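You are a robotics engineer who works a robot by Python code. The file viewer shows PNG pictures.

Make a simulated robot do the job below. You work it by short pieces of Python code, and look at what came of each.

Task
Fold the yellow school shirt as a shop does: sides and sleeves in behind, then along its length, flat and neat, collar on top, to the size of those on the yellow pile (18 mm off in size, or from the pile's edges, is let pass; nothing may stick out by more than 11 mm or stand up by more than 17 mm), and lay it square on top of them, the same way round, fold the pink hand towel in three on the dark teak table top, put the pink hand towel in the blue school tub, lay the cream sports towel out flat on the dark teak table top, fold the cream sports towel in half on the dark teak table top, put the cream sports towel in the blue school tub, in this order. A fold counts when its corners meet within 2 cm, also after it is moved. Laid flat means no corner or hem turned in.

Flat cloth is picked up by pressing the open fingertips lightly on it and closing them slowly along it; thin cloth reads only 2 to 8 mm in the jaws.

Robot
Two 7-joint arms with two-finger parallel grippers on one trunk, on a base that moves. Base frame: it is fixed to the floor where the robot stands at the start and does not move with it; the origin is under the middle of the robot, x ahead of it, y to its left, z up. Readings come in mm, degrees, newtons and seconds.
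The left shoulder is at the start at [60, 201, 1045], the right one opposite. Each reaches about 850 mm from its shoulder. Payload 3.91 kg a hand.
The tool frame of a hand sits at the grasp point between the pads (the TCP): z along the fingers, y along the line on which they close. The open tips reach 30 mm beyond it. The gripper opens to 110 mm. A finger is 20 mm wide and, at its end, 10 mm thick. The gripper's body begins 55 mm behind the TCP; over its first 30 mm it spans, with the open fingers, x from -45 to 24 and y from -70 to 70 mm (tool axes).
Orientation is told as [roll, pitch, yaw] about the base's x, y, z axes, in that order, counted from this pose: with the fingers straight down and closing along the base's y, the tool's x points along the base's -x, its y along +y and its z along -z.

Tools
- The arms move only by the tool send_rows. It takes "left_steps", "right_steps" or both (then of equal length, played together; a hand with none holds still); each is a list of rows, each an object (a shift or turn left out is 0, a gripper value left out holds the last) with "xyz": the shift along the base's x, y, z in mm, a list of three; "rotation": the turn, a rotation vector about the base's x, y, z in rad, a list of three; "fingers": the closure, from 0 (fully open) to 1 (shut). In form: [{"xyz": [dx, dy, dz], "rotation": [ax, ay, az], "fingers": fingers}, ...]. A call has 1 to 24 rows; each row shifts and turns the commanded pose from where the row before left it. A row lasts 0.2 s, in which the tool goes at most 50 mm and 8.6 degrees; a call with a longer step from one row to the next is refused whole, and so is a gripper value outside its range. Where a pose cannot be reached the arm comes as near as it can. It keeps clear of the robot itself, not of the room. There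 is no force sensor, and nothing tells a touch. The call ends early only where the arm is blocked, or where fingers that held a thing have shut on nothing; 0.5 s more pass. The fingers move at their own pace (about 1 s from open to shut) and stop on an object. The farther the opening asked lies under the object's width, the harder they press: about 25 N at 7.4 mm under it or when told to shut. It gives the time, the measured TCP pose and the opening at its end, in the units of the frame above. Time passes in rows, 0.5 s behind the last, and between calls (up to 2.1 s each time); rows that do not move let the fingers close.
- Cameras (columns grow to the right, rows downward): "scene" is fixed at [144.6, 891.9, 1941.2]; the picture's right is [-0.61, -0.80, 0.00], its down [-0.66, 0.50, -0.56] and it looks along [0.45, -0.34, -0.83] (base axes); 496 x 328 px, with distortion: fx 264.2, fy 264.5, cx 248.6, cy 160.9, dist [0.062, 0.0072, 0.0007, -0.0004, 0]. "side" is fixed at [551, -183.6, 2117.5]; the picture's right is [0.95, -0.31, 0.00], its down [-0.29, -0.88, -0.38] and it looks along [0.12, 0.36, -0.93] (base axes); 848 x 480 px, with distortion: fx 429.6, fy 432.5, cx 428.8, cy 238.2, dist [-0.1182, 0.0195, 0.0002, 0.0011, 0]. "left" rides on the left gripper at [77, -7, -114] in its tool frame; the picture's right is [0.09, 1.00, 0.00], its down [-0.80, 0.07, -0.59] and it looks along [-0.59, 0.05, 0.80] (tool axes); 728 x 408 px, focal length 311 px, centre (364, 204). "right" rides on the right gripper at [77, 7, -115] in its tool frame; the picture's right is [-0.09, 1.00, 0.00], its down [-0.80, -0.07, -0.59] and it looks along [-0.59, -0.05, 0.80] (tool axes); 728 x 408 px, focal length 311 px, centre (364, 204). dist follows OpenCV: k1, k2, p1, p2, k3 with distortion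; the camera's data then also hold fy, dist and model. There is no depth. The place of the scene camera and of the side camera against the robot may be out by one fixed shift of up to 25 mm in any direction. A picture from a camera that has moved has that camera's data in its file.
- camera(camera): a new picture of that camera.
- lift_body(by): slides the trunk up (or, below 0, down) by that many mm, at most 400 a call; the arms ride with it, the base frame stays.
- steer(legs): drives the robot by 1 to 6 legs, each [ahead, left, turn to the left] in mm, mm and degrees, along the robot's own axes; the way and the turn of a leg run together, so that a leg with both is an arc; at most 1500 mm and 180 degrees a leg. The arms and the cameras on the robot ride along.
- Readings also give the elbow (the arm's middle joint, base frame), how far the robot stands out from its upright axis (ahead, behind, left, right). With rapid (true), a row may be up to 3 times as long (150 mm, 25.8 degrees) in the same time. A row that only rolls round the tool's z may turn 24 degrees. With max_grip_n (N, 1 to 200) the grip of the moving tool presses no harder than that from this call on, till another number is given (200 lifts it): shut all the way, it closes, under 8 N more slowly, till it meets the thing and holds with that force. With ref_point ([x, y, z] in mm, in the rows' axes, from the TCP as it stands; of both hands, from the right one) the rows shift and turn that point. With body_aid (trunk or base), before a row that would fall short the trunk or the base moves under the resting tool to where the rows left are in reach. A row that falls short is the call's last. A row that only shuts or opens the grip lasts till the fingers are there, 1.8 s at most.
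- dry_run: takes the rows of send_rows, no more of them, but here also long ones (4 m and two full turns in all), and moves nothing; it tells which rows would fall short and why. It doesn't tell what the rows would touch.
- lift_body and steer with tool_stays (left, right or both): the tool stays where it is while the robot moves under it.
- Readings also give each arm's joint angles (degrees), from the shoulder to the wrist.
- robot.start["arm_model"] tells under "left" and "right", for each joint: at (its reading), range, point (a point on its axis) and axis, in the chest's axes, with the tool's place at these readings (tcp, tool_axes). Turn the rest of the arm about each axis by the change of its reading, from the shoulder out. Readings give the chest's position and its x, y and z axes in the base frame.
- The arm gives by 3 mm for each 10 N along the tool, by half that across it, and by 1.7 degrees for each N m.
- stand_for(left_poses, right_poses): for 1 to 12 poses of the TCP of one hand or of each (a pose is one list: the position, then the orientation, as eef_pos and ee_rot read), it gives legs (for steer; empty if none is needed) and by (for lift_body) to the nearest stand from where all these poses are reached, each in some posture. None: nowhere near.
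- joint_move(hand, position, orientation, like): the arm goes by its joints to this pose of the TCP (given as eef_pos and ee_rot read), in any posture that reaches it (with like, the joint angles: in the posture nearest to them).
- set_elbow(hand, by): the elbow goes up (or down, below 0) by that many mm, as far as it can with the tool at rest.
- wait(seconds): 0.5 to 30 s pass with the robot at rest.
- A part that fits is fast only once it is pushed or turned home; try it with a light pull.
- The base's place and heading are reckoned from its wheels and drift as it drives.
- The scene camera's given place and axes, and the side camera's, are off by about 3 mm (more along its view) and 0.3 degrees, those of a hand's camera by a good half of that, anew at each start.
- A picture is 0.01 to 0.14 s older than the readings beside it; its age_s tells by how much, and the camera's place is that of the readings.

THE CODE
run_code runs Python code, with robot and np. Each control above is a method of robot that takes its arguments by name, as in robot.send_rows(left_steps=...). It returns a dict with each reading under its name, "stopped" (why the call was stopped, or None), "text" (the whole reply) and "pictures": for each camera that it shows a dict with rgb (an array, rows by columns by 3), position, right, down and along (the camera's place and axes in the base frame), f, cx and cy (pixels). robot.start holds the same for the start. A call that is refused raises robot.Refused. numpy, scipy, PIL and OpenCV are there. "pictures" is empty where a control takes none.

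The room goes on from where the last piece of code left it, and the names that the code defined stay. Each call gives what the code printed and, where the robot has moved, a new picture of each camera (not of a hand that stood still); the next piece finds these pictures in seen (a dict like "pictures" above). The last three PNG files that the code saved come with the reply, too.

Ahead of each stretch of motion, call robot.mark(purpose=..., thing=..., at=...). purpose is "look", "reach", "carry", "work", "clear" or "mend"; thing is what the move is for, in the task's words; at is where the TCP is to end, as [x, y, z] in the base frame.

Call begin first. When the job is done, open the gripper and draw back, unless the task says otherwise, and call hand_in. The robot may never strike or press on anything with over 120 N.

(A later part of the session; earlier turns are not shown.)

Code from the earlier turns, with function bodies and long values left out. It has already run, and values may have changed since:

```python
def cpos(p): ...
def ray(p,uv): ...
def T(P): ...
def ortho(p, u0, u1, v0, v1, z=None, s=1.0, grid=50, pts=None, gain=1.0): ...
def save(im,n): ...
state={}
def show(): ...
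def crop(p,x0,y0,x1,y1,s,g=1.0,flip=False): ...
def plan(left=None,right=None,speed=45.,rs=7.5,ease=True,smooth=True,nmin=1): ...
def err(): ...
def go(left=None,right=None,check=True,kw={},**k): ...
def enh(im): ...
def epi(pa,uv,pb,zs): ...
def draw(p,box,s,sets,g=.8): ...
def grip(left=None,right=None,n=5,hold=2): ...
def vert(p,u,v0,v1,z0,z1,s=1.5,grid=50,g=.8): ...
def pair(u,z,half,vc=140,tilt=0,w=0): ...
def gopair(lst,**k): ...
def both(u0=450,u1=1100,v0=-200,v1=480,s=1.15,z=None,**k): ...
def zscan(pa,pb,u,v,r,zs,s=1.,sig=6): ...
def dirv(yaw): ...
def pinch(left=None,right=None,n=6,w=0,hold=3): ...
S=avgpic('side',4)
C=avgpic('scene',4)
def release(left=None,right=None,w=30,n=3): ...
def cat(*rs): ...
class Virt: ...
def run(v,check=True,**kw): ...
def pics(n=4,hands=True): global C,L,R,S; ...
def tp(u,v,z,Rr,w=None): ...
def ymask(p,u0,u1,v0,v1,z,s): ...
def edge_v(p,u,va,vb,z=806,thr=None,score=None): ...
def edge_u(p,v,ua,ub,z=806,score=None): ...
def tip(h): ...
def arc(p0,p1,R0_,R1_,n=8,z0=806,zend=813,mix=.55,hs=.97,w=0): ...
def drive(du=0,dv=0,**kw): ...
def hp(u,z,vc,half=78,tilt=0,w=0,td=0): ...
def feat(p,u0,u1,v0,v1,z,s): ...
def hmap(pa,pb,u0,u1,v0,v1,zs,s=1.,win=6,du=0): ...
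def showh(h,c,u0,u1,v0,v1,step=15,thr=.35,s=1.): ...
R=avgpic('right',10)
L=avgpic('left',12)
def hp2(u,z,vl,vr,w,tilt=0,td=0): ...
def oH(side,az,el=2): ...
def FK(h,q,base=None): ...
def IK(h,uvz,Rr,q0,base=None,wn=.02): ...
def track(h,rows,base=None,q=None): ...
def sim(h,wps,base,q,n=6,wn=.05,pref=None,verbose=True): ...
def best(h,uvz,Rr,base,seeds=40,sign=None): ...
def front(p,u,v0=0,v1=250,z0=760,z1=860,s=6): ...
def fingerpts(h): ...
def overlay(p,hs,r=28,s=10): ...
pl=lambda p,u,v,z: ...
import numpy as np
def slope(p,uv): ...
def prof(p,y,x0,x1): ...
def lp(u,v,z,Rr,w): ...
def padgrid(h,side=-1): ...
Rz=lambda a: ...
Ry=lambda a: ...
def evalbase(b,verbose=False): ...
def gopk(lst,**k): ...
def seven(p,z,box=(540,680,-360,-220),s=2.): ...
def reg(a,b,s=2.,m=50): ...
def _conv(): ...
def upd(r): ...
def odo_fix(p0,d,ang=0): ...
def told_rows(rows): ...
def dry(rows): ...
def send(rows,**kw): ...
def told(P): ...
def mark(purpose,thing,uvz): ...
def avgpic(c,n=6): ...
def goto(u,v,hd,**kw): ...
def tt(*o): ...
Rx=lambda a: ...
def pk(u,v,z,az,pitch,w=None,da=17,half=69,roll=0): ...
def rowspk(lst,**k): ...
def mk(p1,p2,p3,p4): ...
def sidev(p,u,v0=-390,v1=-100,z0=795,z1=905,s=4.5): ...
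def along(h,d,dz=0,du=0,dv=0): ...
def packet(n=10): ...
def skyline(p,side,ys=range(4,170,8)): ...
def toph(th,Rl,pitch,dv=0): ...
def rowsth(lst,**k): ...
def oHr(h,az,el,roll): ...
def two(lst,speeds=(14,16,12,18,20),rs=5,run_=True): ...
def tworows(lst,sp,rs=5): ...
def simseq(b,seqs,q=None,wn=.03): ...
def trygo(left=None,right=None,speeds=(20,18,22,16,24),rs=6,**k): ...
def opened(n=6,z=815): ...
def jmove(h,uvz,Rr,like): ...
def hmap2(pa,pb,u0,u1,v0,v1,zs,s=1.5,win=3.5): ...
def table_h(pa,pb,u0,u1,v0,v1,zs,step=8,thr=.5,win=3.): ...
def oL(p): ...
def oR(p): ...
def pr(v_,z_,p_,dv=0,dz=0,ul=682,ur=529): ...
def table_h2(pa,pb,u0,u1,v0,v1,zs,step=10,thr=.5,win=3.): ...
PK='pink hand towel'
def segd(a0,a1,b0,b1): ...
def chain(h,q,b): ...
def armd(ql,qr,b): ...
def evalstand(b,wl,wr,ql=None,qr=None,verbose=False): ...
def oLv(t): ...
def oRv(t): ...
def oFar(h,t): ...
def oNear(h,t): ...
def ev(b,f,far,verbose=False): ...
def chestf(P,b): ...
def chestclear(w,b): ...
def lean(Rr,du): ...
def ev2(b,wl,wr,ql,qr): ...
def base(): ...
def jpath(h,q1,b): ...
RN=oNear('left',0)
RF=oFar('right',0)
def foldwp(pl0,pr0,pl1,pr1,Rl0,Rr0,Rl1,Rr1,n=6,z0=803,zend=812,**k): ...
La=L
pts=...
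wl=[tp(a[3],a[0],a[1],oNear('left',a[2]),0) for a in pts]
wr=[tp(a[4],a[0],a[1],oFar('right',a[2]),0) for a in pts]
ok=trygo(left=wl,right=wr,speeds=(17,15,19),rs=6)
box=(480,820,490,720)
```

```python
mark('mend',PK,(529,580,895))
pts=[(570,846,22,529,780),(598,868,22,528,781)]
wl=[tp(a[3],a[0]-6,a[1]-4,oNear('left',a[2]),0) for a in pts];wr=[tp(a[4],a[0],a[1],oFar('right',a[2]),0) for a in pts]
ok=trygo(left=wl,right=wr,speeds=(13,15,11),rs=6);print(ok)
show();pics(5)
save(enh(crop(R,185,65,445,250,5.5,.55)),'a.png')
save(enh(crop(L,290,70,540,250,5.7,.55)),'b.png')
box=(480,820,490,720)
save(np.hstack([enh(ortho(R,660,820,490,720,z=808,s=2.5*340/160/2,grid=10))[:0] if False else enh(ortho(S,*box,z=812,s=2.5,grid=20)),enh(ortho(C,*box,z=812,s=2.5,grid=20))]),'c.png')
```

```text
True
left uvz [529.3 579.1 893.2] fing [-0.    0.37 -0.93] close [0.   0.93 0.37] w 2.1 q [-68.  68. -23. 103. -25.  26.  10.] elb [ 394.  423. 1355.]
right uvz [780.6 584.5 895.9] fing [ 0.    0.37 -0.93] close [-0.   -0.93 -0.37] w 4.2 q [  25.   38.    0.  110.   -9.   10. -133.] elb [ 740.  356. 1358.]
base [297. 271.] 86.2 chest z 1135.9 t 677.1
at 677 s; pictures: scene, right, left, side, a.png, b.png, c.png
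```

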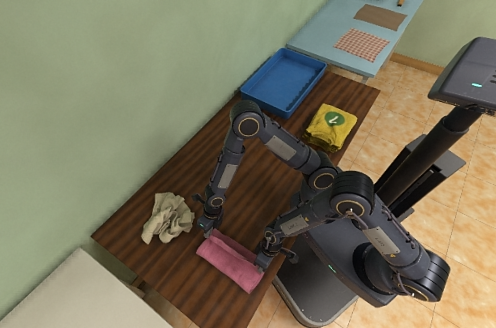

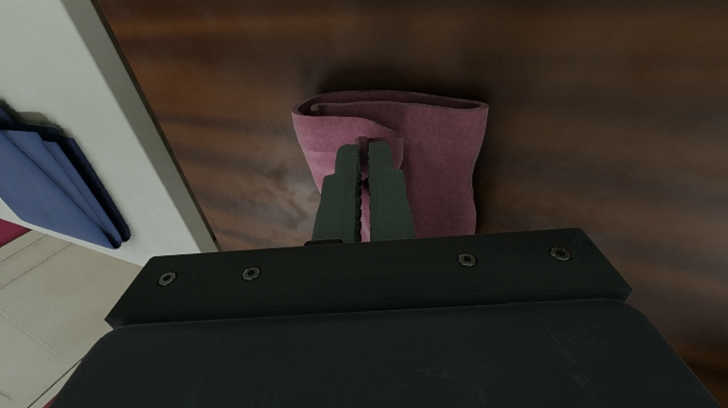

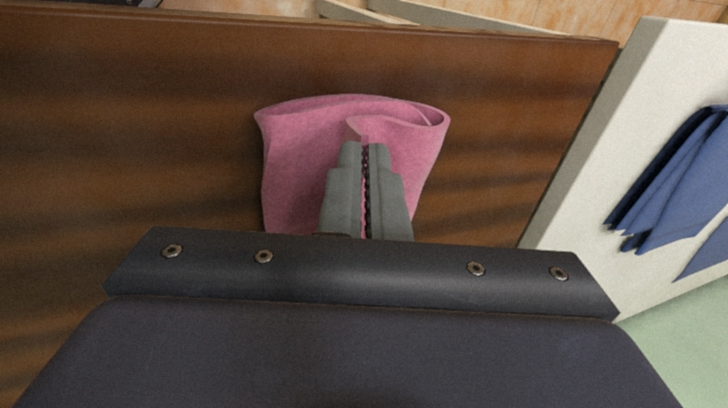

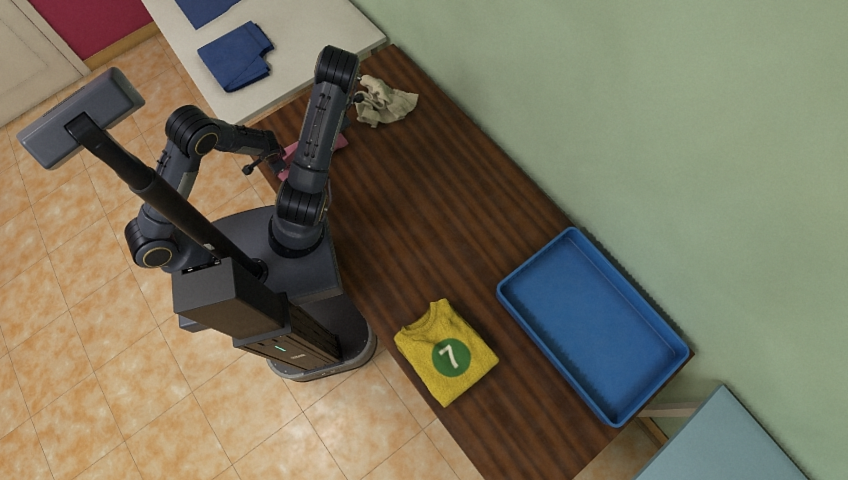

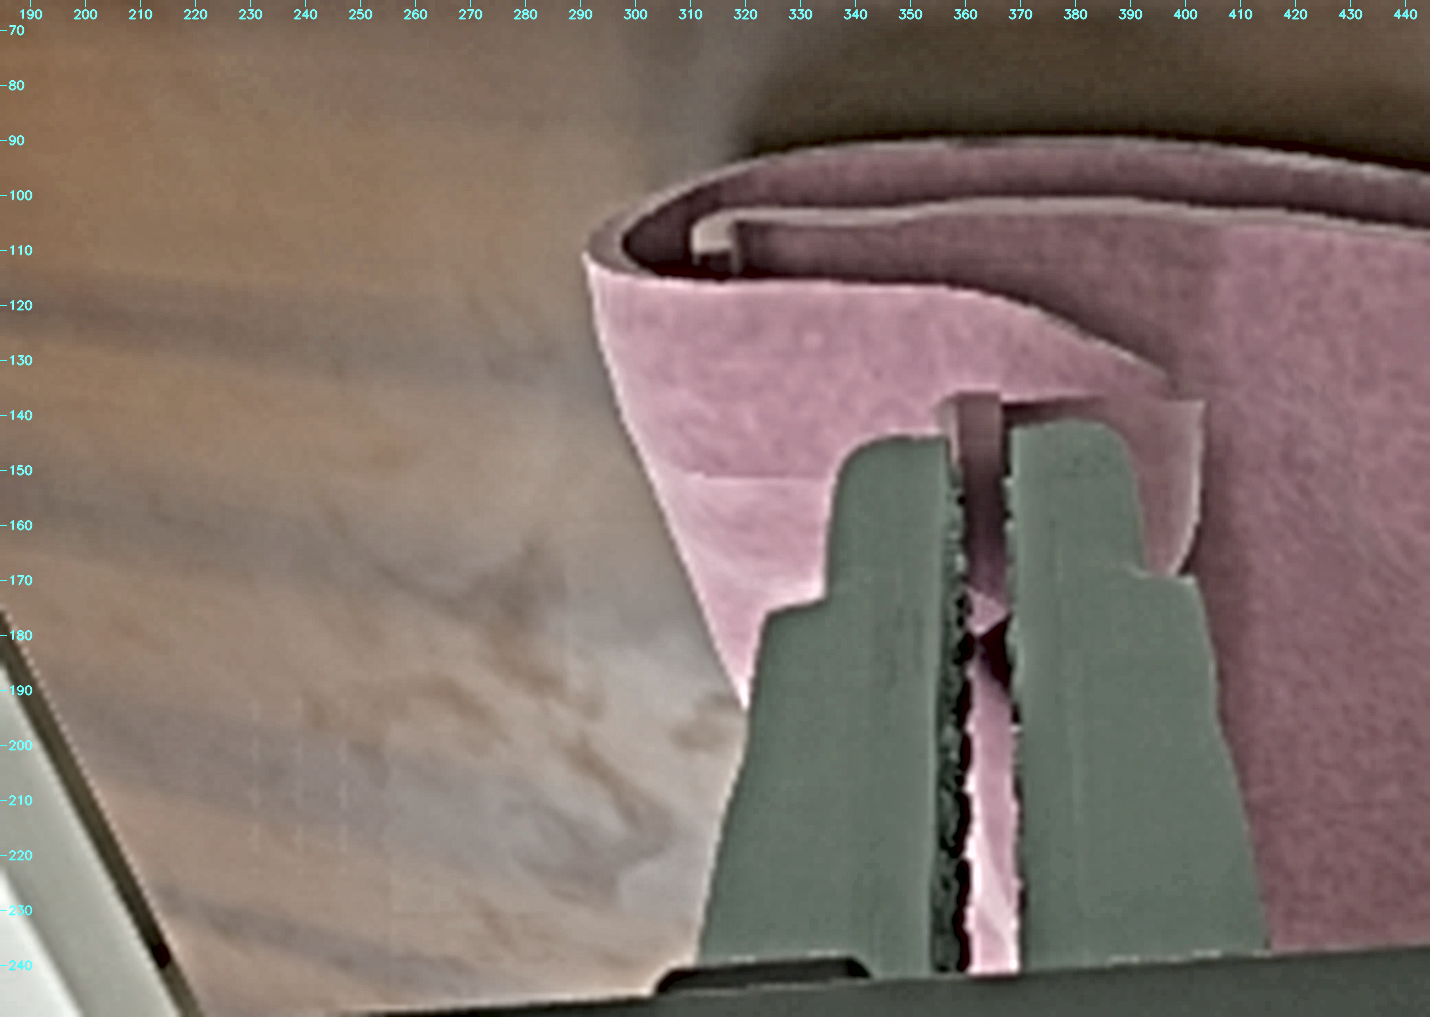

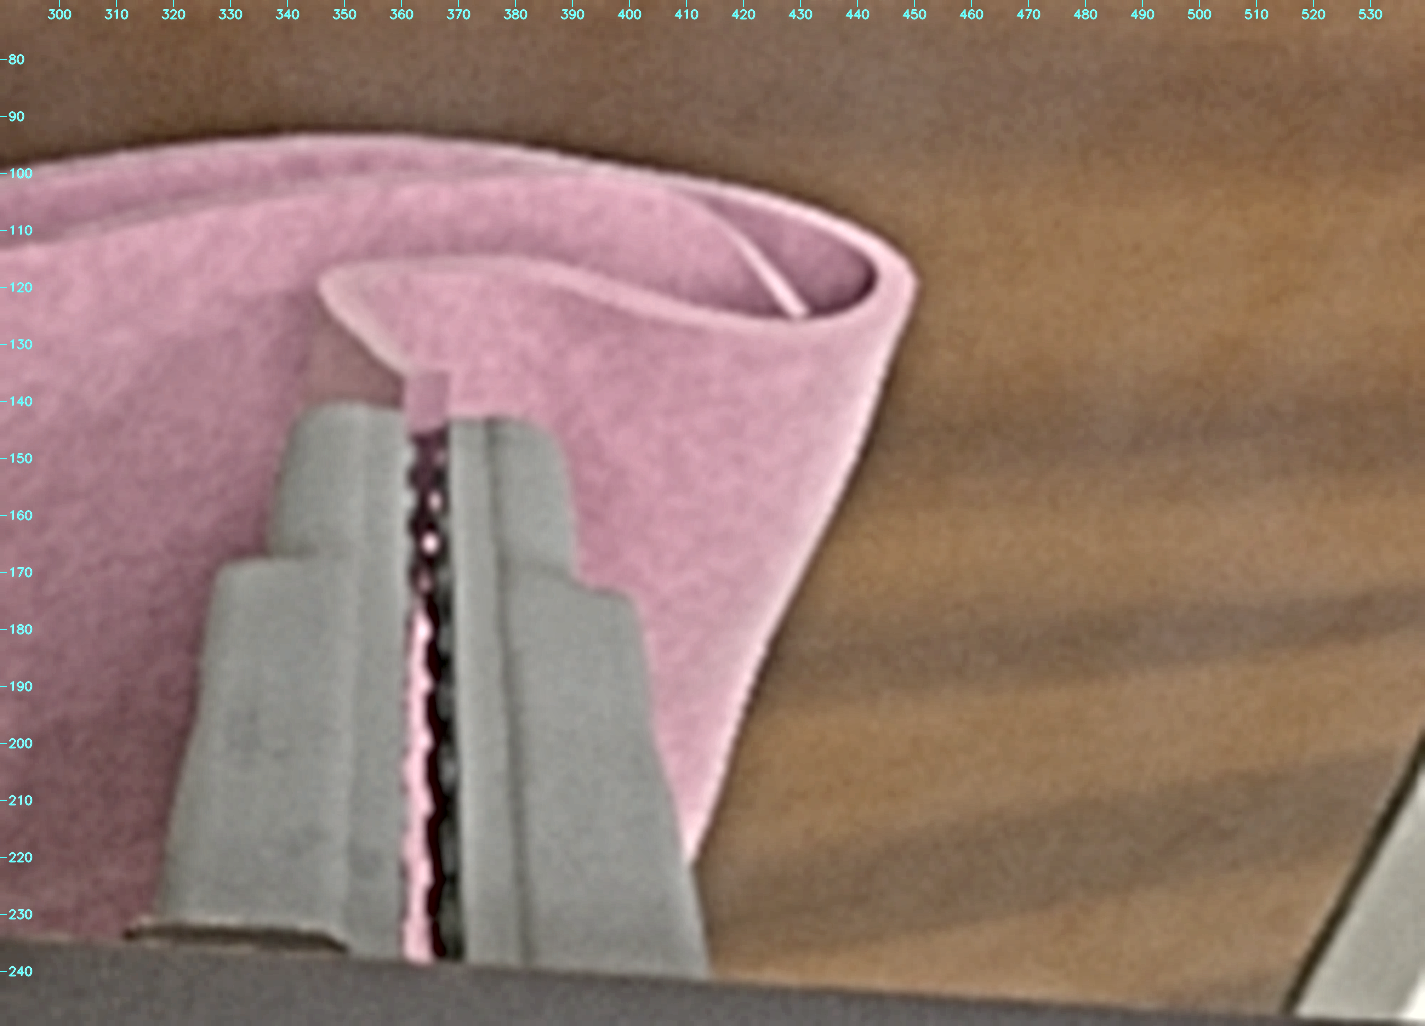

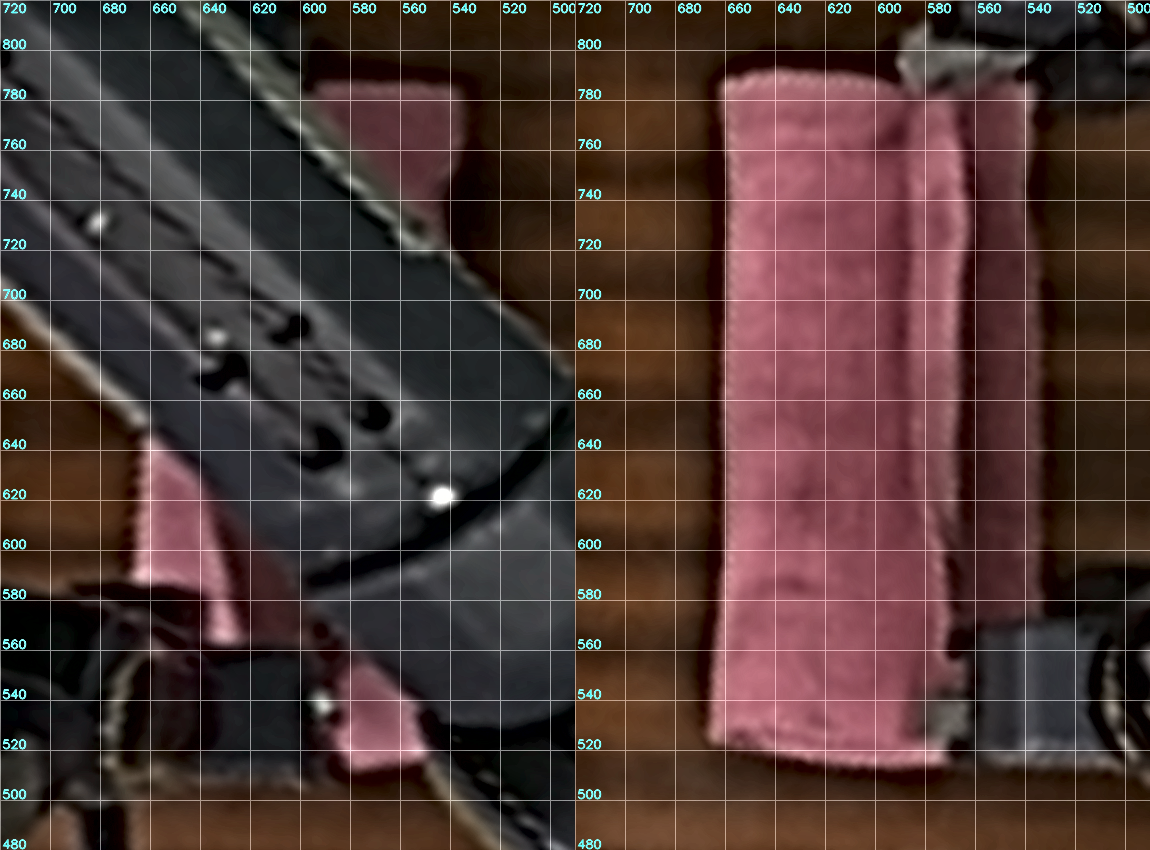

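```python
mark('work',PK,(528,542,853))
wl=[tp(527,568,845,oNear('left',22),0),tp(526,551,825,oNear('left',22),0)];wr=[tp(783,574,847,oFar('right',22),0),tp(783,557,826,oFar('right',22),0)]
ok=trygo(left=wl,right=wr,speeds=(12,13,11),rs=6);print(ok)
pics(3);Ra=R;La=L
mark('clear',PK,(530,535,885))
with Virt() as v:
    v.add(release(left=(0,-4,2),right=(0,-4,2),w=16,n=3))
    v.add(plan(left=[tp(526,538,832,oNear('left',18),24),tp(532,540,858,oNear('left',0),44)],right=[tp(783,542,833,oFar('right',18),24),tp(775,542,858,oFar('right',0),44)],speed=13,rs=6))
run(v)
show();pics(5)
save(np.hstack([enh(ortho(L,480,640,490,720,z=815,s=3.2,grid=10,gain=1.2)),enh(ortho(R,660,820,490,720,z=815,s=3.2,grid=10))]),'a.png')
save(np.hstack([enh(crop(L,300,40,560,240,2.9,.6)),enh(crop(R,170,40,430,240,2.9,.6))]),'b.png')
box=(480,820,490,720)
save(np.hstack([enh(ortho(S,*box,z=812,s=2.5,grid=20)),enh(ortho(C,*box,z=812,s=2.5,grid=20))]),'c.png')
```

```text
True
left uvz [532.4 537.8 889.2] fing [-0.   -0.01 -1.  ] close [ 0.    1.   -0.01] w 44.1 q [-48.  63.  -4. 100. -19.  32.  -3.] elb [ 362.  529. 1358.]
right uvz [774.9 540.1 888.4] fing [ 0.  0. -1.] close [-0. -1. -0.] w 44.2 q [   4.   42.  -22.  106.  -10.   28. -124.] elb [ 690.  415. 1369.]
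base [298. 271.] 86.2 chest z 1137.2 t 680.9
at 681 s; pictures: scene, right, left, side, a.png, b.png, c.png
```

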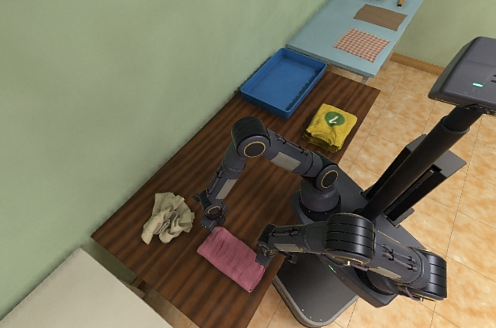

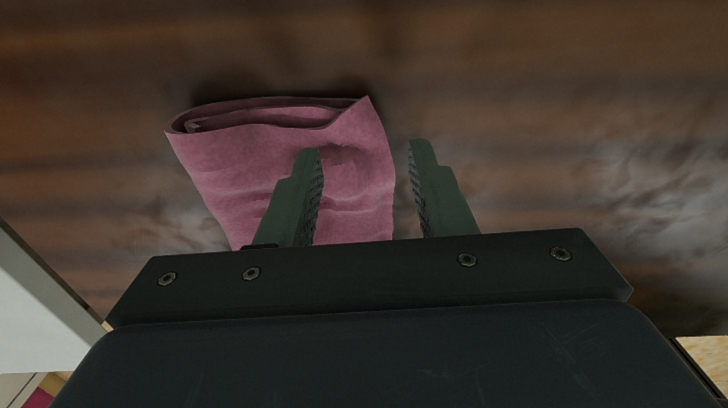

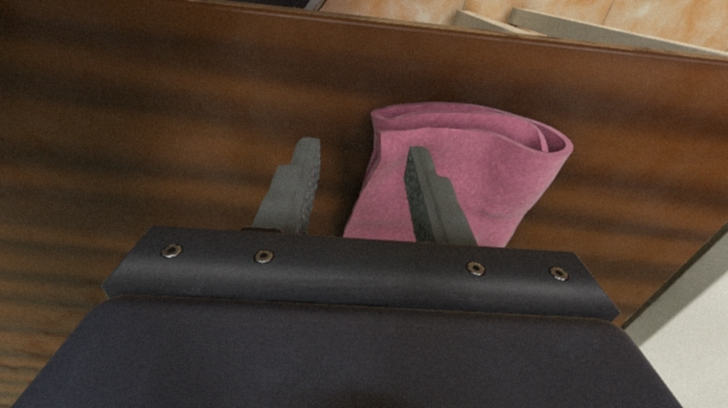

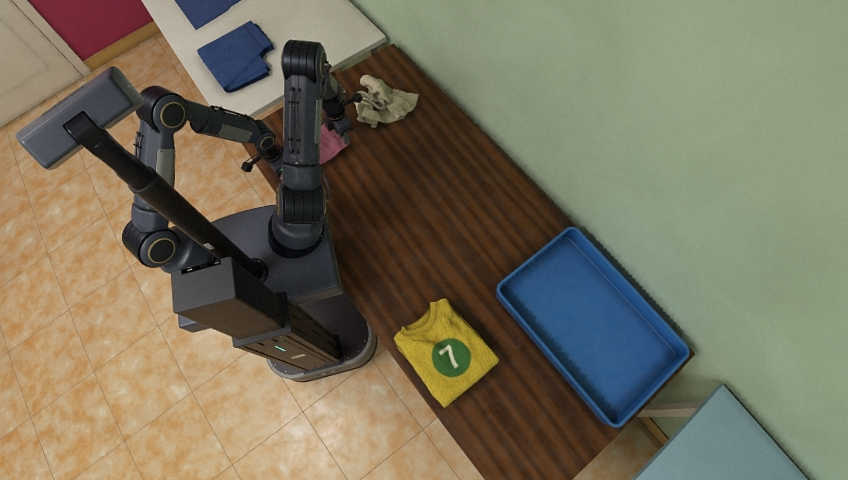

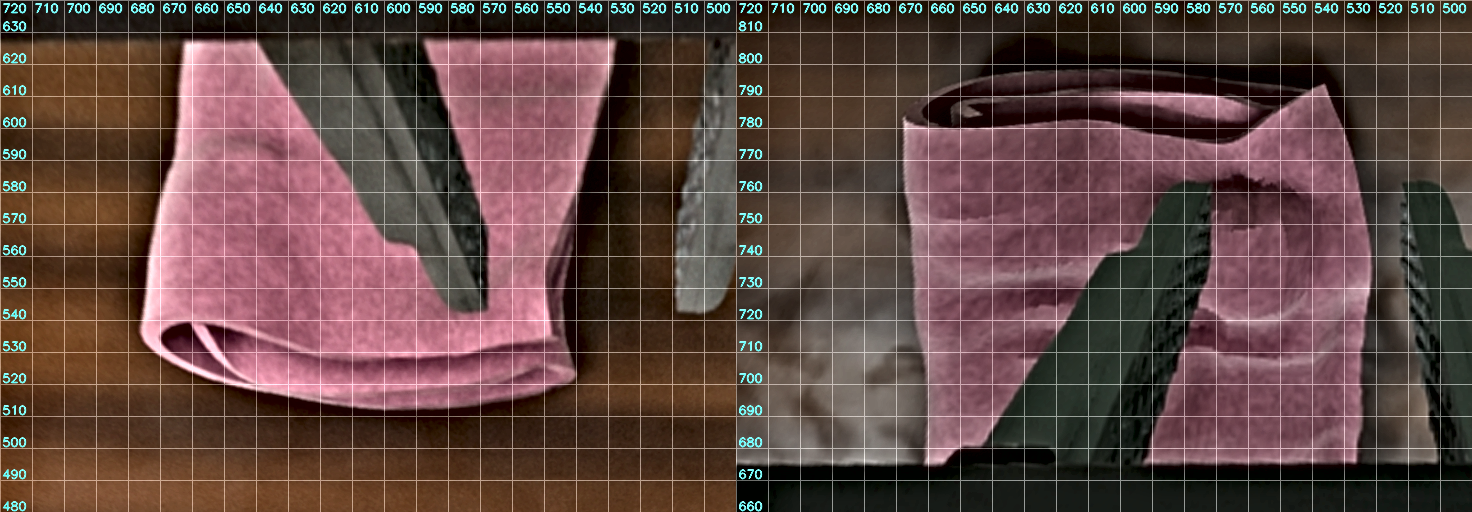

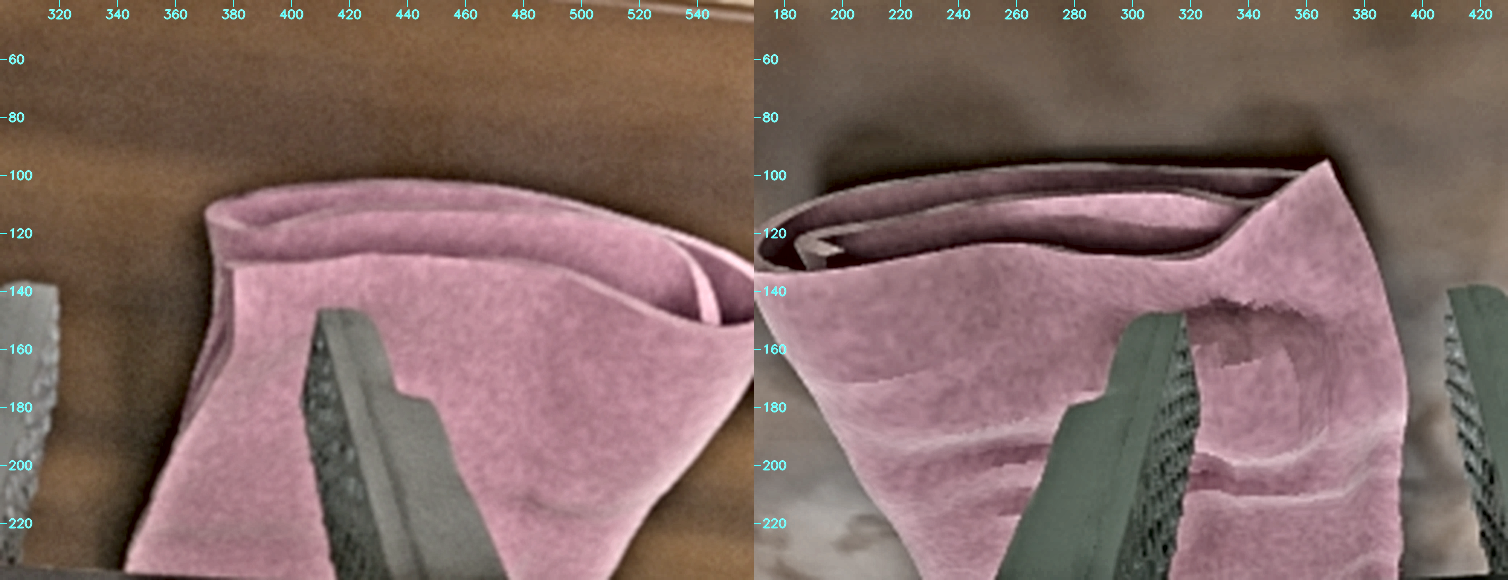

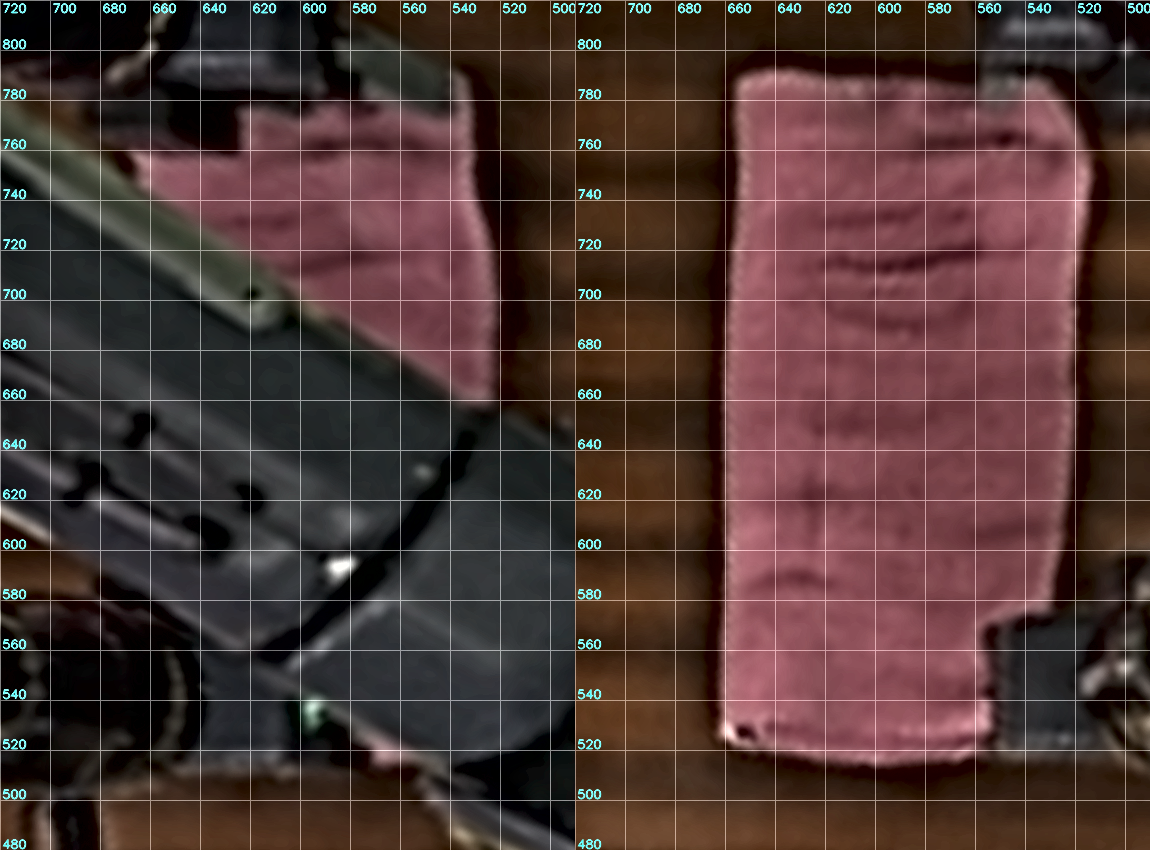

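```python
save(np.vstack([enh(crop(R,150,85,390,160,6,.55)),enh(crop(Ra,190,85,430,160,6,.55))]),'a.png')
save(np.vstack([enh(crop(L,350,90,590,175,6,.55)),enh(crop(La,320,90,560,175,6,.55))]),'b.png')
print(T(cpos(R)),T(cpos(Ra)),T(cpos(L)),T(cpos(La)))
```

```text
[ 851.98863146  532.26486498 1002.3       ] [858.66906603 494.13847262 956.4       ] [ 455.20974649  531.07893119 1003.1       ] [450.14669129 489.42685475 957.4       ]
at 681 s; pictures: a.png, b.png
```

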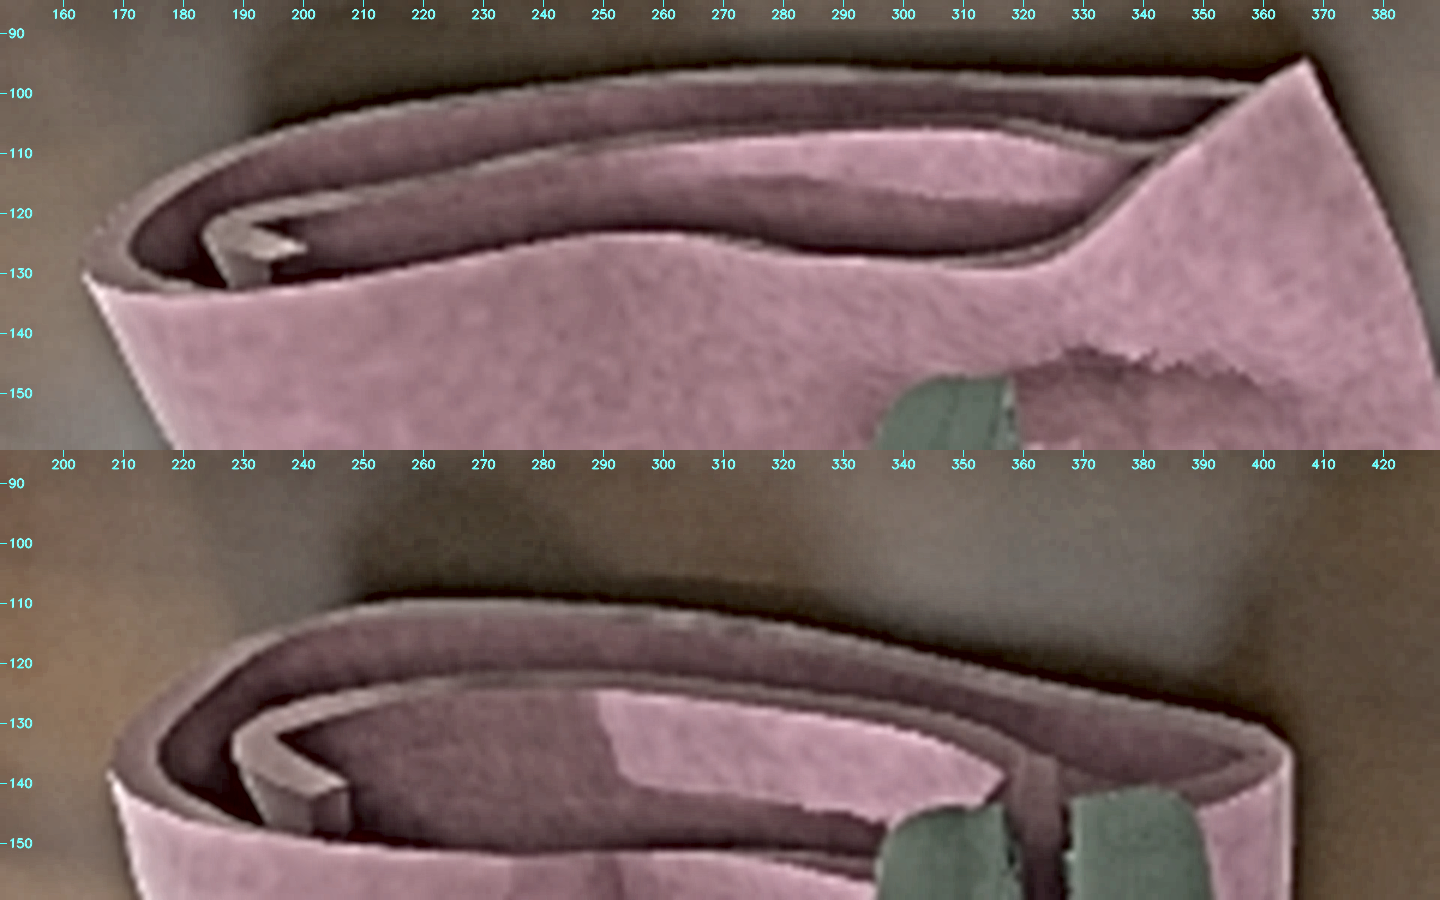

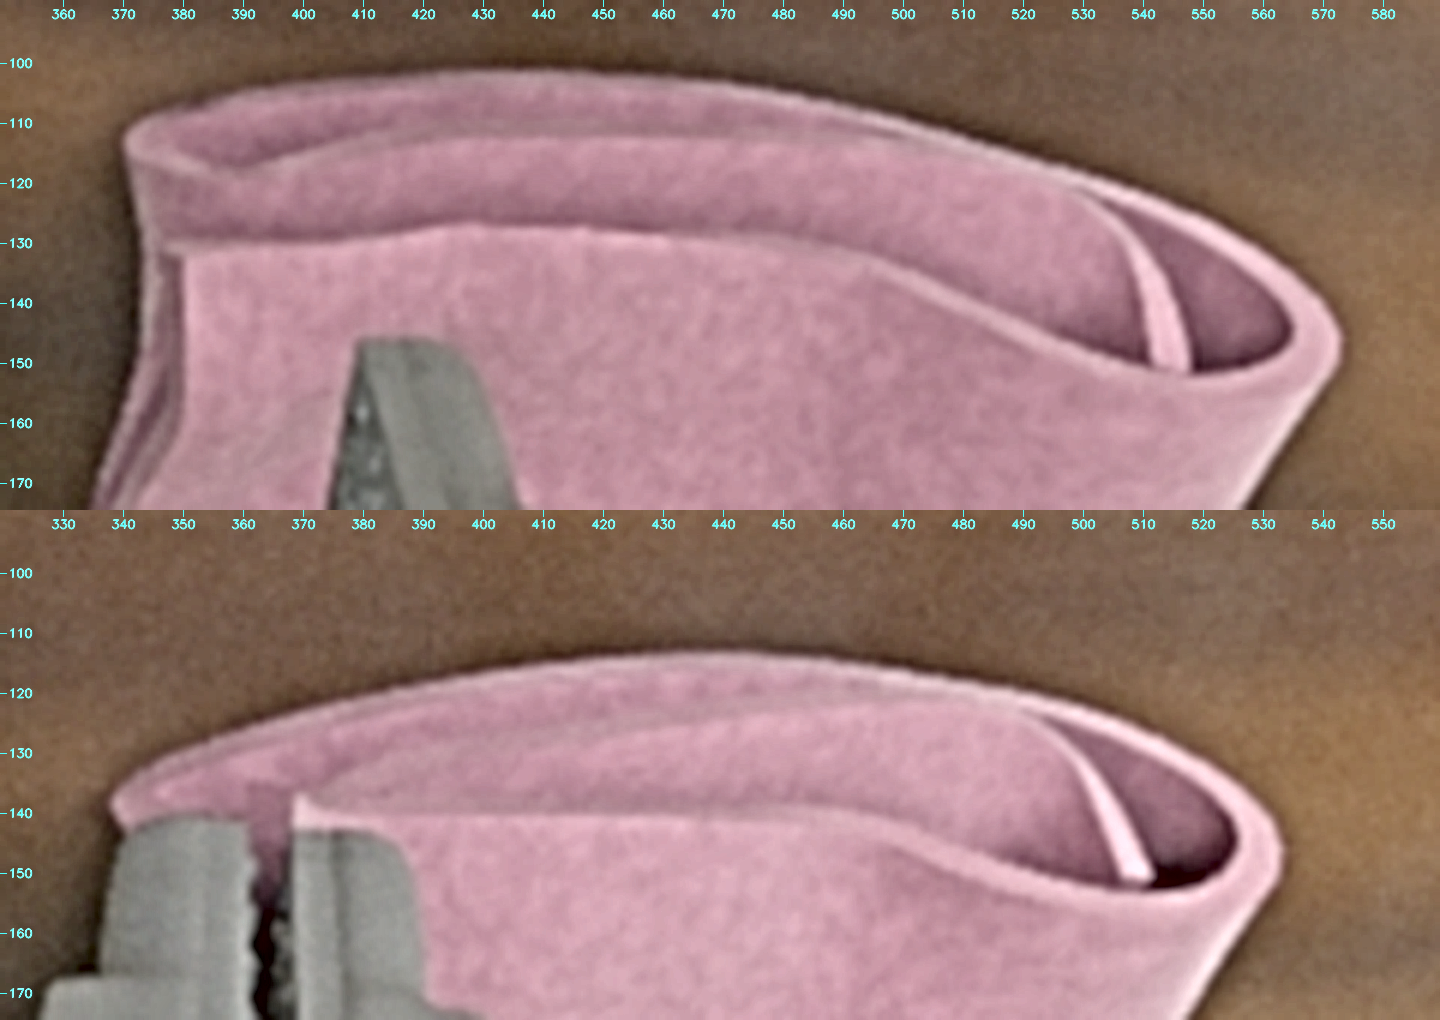

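```python
def onu(p,px,u):
    v=T(ray(p,px)[0]);c=T(cpos(p));return (c+v*(u-c[0])/v[0]).round(1)
print('far')
for nm,px,px2 in(('apex',(168,126),(212,136)),('hook tip',(198,125),(246,142)),('hook bend',(187,122),(232,134)),('corner',(367,96),None),('bottom',(280,97),None),('top',(255,123),None),('top2',(315,127),None),('top3',(190,132),None)):
    print(nm,onu(R,px,790),onu(R,px,793),tt((R,px),(Ra,px2)) if px2 else '')
print('near')
for nm,px,px2 in(('apex',(569,146),(529,147)),('inner corner',(545,151),(509,151)),('fold1',(372,114),(340,138)),('corner',(379,131),None),('top',(490,132),None),('top3',(545,153),None),('bottom',(440,102),None)):
    print(nm,onu(L,px,520),onu(L,px,525),tt((L,px),(La,px2)) if px2 else '')
```

```text
far
apex [790.  655.6 826.3] [793.  649.7 834.8] (array([789.7, 651.8, 830.9]), [2.0, 2.0])
hook tip [790.  635.8 829.1] [793.  630.8 837.5] (array([782.3, 640.9, 818. ]), [4.0, 4.0])
hook bend [790.  645.8 822.3] [793.  640.3 831. ] (array([787.6, 645.4, 821.7]), [2.3, 2.3])
corner [790.  536.6 804.4] [793.  536.4 814. ] 
bottom [790.  595.9 789.4] [793.  592.8 799.7] 
top [790.  600.3 834.1] [793.  597.  842.3] 
top2 [790.  564.1 847.6] [793.  562.6 855.1] 
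top3 [790.  636.  839.1] [793. 631. 847.] 
near
apex [520.  647.7 848.2] [525.  656.7 836.3] (array([528.9, 661.5, 829.6]), [1.0, 1.0])
inner corner [520.  629.9 857.3] [525.  637.5 846. ] (array([535.1, 653. , 823.1]), [0.1, 0.1])
fold1 [520.  540.7 825.3] [525.  541.4 811.6] (array([526.9, 542.3, 802.9]), [1.3, 1.3])
corner [520.  543.9 849.3] [525.  544.9 837.4] 
top [520.  607.3 837.7] [525.  613.1 825. ] 
top3 [520.  628.7 859.7] [525.  636.2 848.7] 
bottom [520.  587.7 791.4] [525.  592.1 775.1]
at 681 s; pictures: none, as the robot has not moved
```

```python
Ra=R;La=L
mark('reach',PK,(538,540,862))
ok=trygo(left=[tp(538,546,836,oNear('left',14),40)],right=[tp(772,540,838,oFar('right',14),46)],speeds=(12,13,11),rs=6);print(ok)
show();pics(8)
save(np.vstack([enh(crop(Ra,150,80,400,165,5.8,.55)),enh(crop(R,160,80,410,165,5.8,.55))]),'a.png')
save(np.vstack([enh(crop(La,350,90,590,185,6,.55)),enh(crop(L,330,80,570,175,6,.55))]),'b.png')
print(T(cpos(R)),T(cpos(Ra)),T(cpos(L)),T(cpos(La)))
```

```text
True
left uvz [538.7 537.2 866.1] fing [ 0.    0.24 -0.97] close [0.   0.97 0.24] w 41.1 q [-65.  70. -16. 101. -23.  26.  10.] elb [ 403.  442. 1344.]
right uvz [772.1 531.8 867.5] fing [ 0.    0.24 -0.97] close [-0.   -0.97 -0.24] w 44.2 q [  20.   39.   -9.  114.   -8.    9. -134.] elb [ 733.  373. 1358.]
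base [297. 271.] 86.2 chest z 1137.1 t 682.3
[848.56562485 496.83856083 976.6       ] [ 851.98863146  532.26486498 1002.3       ] [461.58957143 502.494008   975.1       ] [ 455.20974649  531.07893119 1003.1       ]
at 682 s; pictures: scene, right, left, side, a.png, b.png
```

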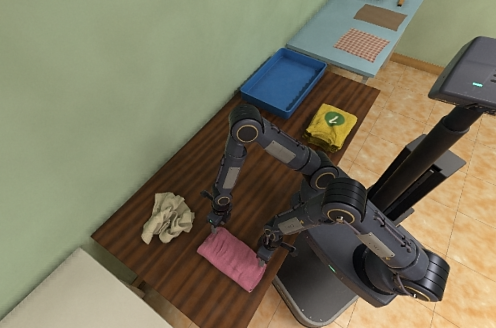

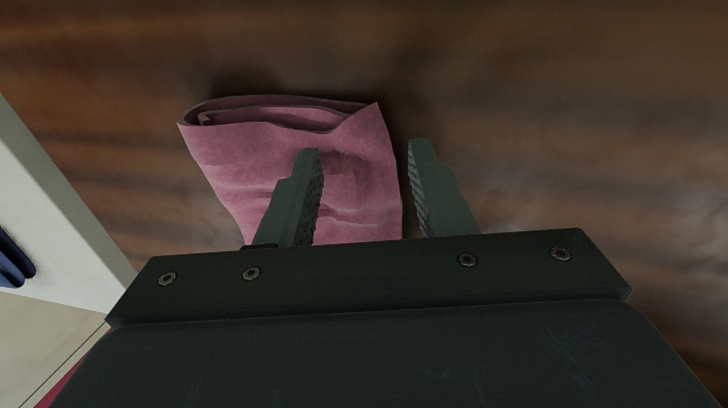

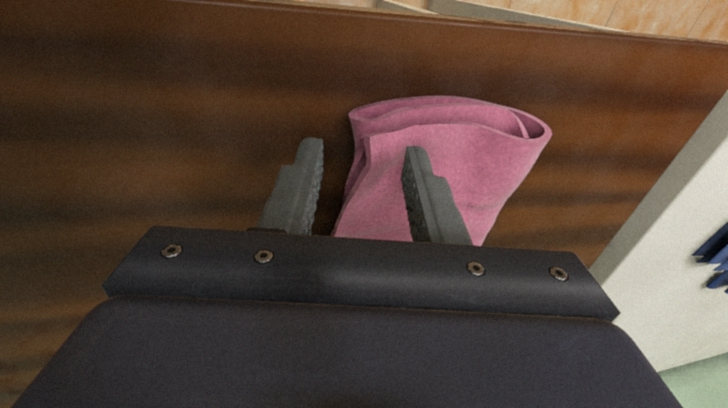

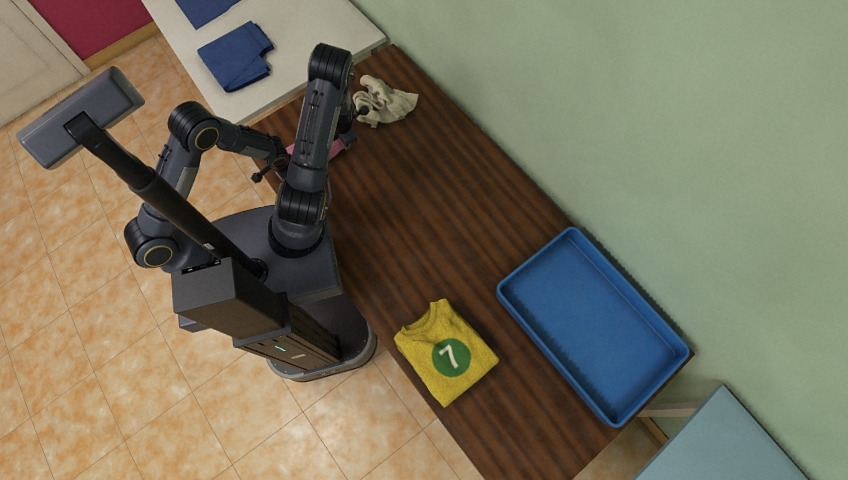

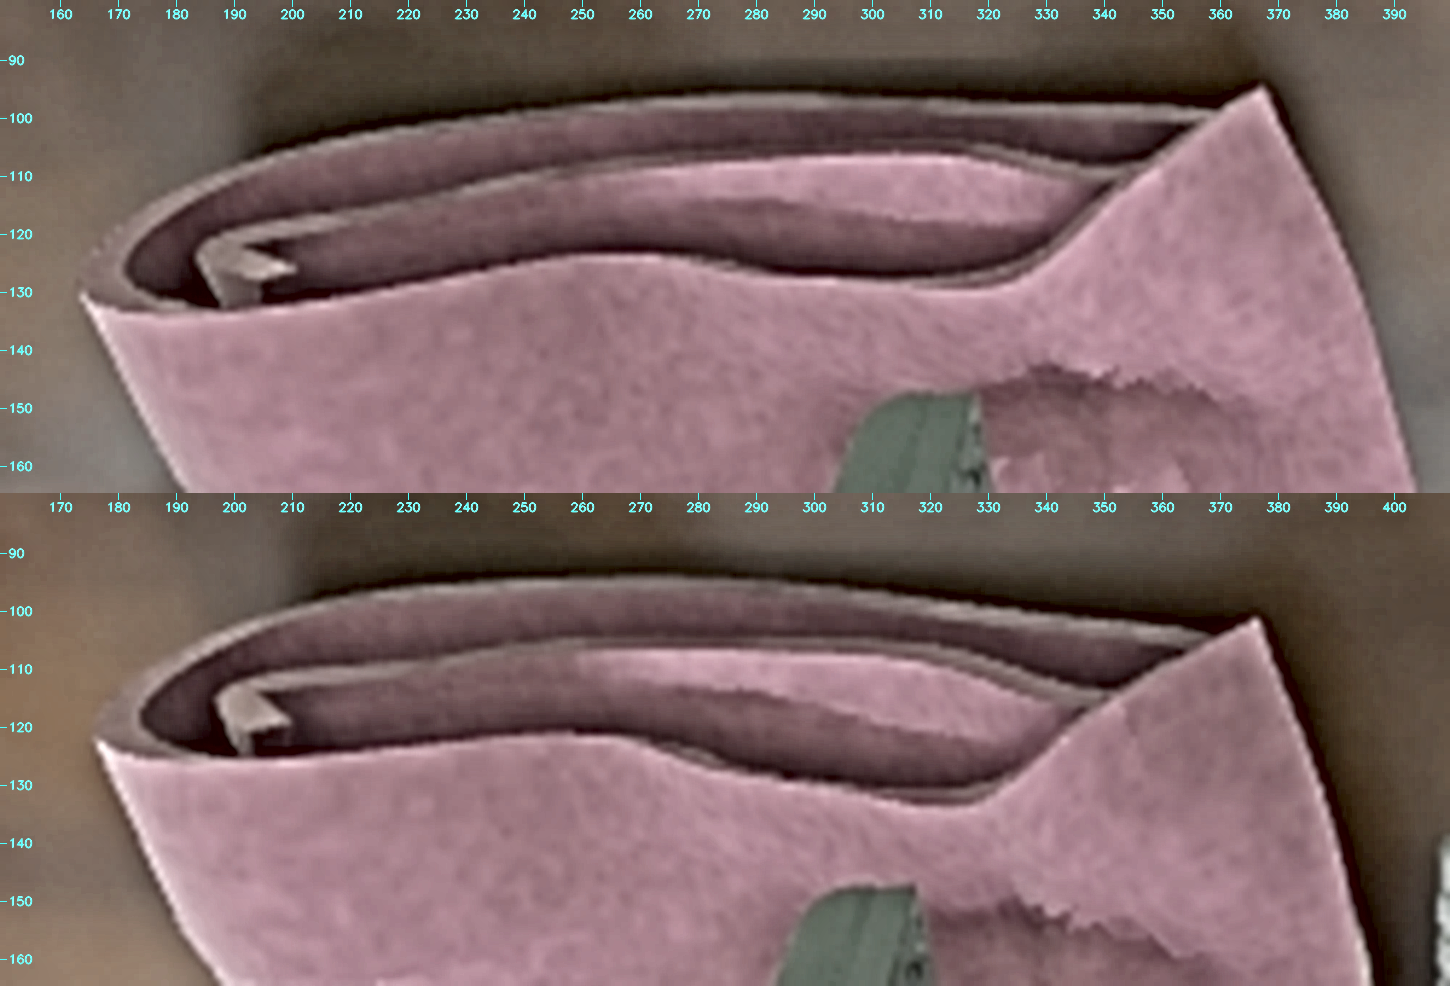

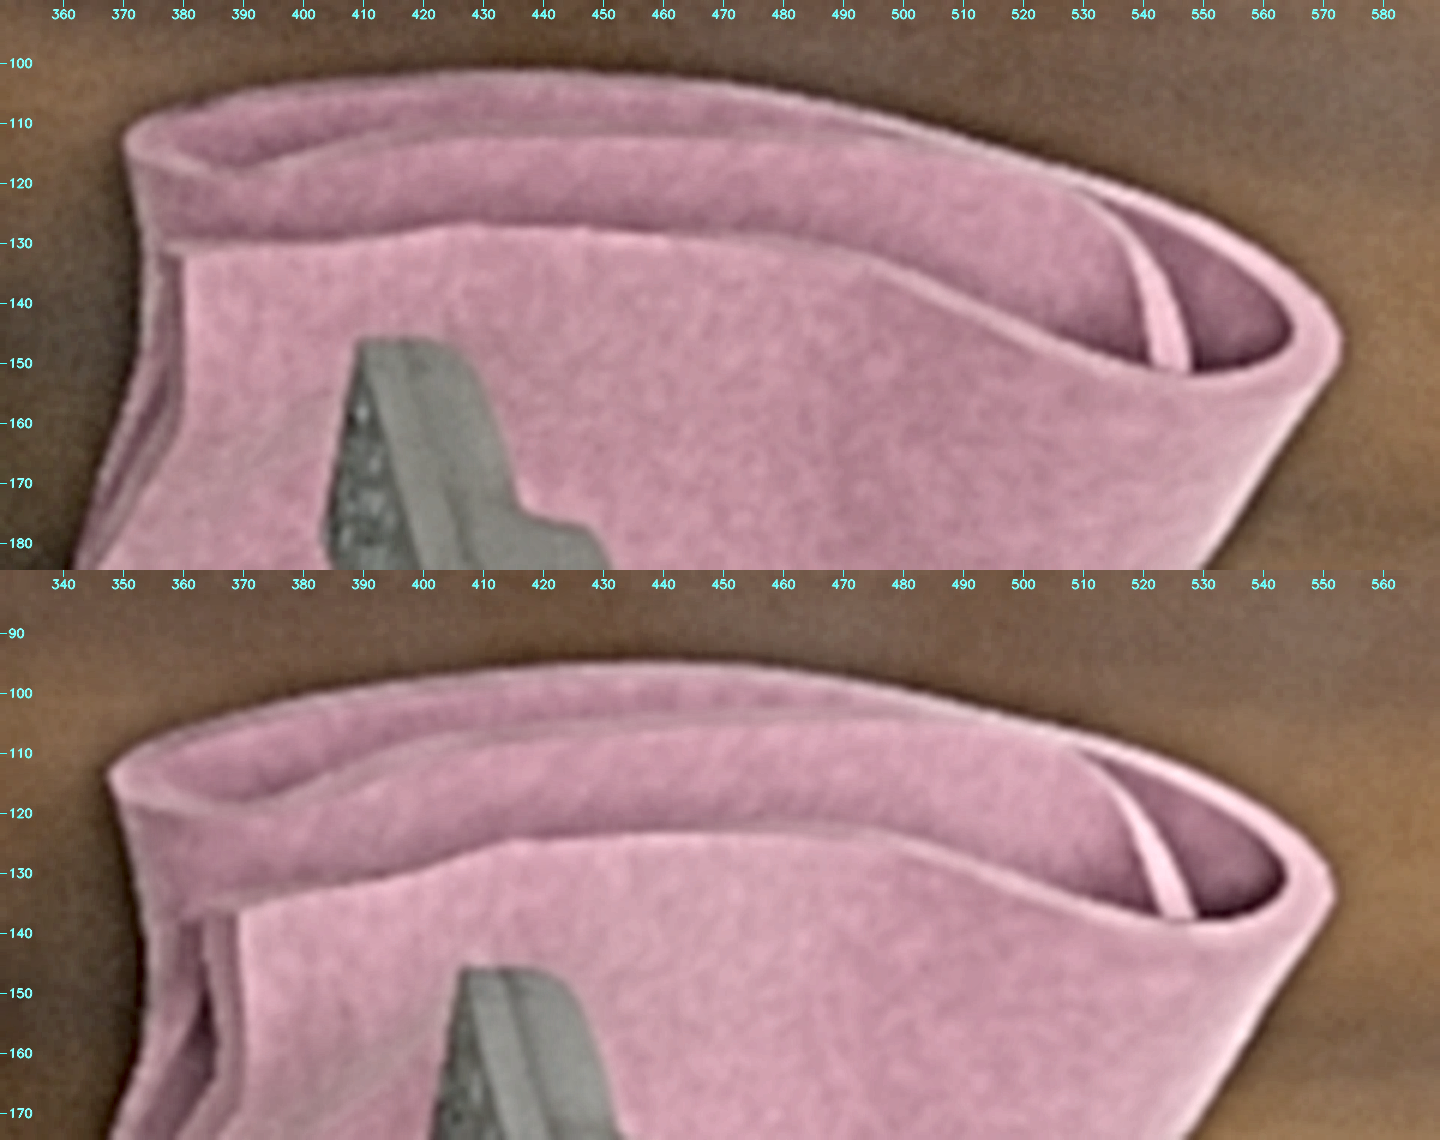

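```python
print('far')
for nm,a,b_ in(('apex top',(163.5,130),(176,122)),('apex in',(171.5,126),(183.5,118.5)),('hook tip',(200.5,125.5),(209.5,119)),('hook bend',(183.5,123),(197,115)),('corner',(367.3,94.5),(376.3,101)),('notch',(342,110),(351,115))):
    print(nm,tt((Ra,a),(R,b_)))
print('near')
for nm,a,b_ in(('apex',(573,146),(552,133)),('apex in',(565,145),(544,131)),('inner corner',(545,151.5),(525,137.5)),('fold1',(370,113.5),(347.5,113.5)),('fold1 in',(376,114),(354,114)),('corner top',(380.5,131.5),(369.5,136.5)),('dip',(389,119),(372,120)),('kink',(426,127),(414,124.5)),('kink2',(494,133),(477,124))):
    print(nm,tt((La,a),(L,b_)))
table_h2(La,L,515,600,530,680,list(np.arange(800,850,1.)),step=8,win=3,thr=.5)
table_h2(Ra,R,720,800,520,670,list(np.arange(800,850,1.)),step=8,win=3,thr=.5)
```

```text
far
apex top (array([788.2, 657.3, 829.4]), [0.7, 0.7])
apex in (array([789.5, 653. , 827.1]), [0.6, 0.6])
hook tip (array([787.2, 638. , 823.2]), [0.2, 0.2])
hook bend (array([787.8, 650.9, 818.1]), [0.3, 0.3])
corner (array([793.2, 536.2, 811.8]), [0.0, 0.0])
notch (array([783.2, 553.3, 806.5]), [0.0, 0.0])
near
apex (array([528.5, 663.8, 830.2]), [1.1, 1.1])
apex in (array([529.6, 661.9, 825.7]), [0.6, 0.6])
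inner corner (array([536.9, 655.1, 820.3]), [0.1, 0.1])
fold1 (array([526.4, 540.4, 806. ]), [0.4, 0.4])
fold1 in (array([526.7, 544.3, 805.6]), [0.2, 0.2])
corner top (array([526.7, 546. , 834.8]), [0.3, 0.3])
dip (array([525.2, 551.8, 817.3]), [0.1, 0.1])
kink (array([525.4, 573.9, 824.4]), [0.1, 0.1])
kink2 (array([529.7, 620.7, 814.6]), [0.1, 0.1])
     676  668  660  652  644  636  628  620  612  604  596  588  580  572  564  556  548  540  532
596   22   16   43   45   45    .    .    .    .    .    .    .    .    .    .    .    .    .    .
588   15   17   37    .    .    .    .    .    .    .    .    .    .    .    .    .    .    .    .
580   29   19   42    .    .    .    .    .    .    .    .    .    .    .    .    .    .    .    .
572   20   21   41    .    .    .    .    .    .    .    .    .    .    .    .    .    .    .    .
564   31   23   46   46    .    .    .    .    .    .    .    .    .    .    .    .    .    .    .
556   44   23   45    .    .    .    .    .    .    .    .    .    .    .    .    .    .    .    .
548   23   27   46    .    .    .    .    .    .    .    .    .    .    .    .    .    .    .    .
540   24   26   46    .    .    .    .    .    .    .    .    .    .    .    .    .    .    .    .
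532   25   27   46    .    .    .    .    .    .    .    .    .    .    .    .    .    .    .    1
524   17    4    .    .    .    .    .    .    .    .    .    .    .    .    .    .    .    0    5
516   13    6    8    9   15    .    .    .    .    .    .    .    .    .    .    .    .    5    0
     666  658  650  642  634  626  618  610  602  594  586  578  570  562  554  546  538  530  522
796   38    .    .    .    .    .    .    .    .    .    .    .    .    .    .    .    .    .    .
788   27    .    .    .    .    .    .    .    .    .    .    .    .    .    .    .    .    .    .
780    .    .    .    .    .    .    .    .    .    .    .    .    .    .    .    .    .    .    .
772    .    .    .    .    .    .    .    .    .    .    .    .    .    .    .    .    .    .    .
764    .    .    .    .    .    .    .    .    .    .    .    .    .    .    .    .    .    .    .
756    .    .    .    .    .    .    .    .    .    .    .    .    .    .    .    .    .    .    .
748    .    .    .    .    .    .    .    .    .    .    .    .    .    .    .    .    .    .    .
740    .    .    .    .    .    .    .    .    .    .    .    .    .    .    .    .    .    .    .
732    .    .    .    .    .    .    .    .    .    .    .    .    .    .    .    .    .    .    .
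724    .    .    .    .    .    .    .    .    .    .    .    .    .    .    .    .    .    .    .
at 682 s; pictures: none, as the robot has not moved
```

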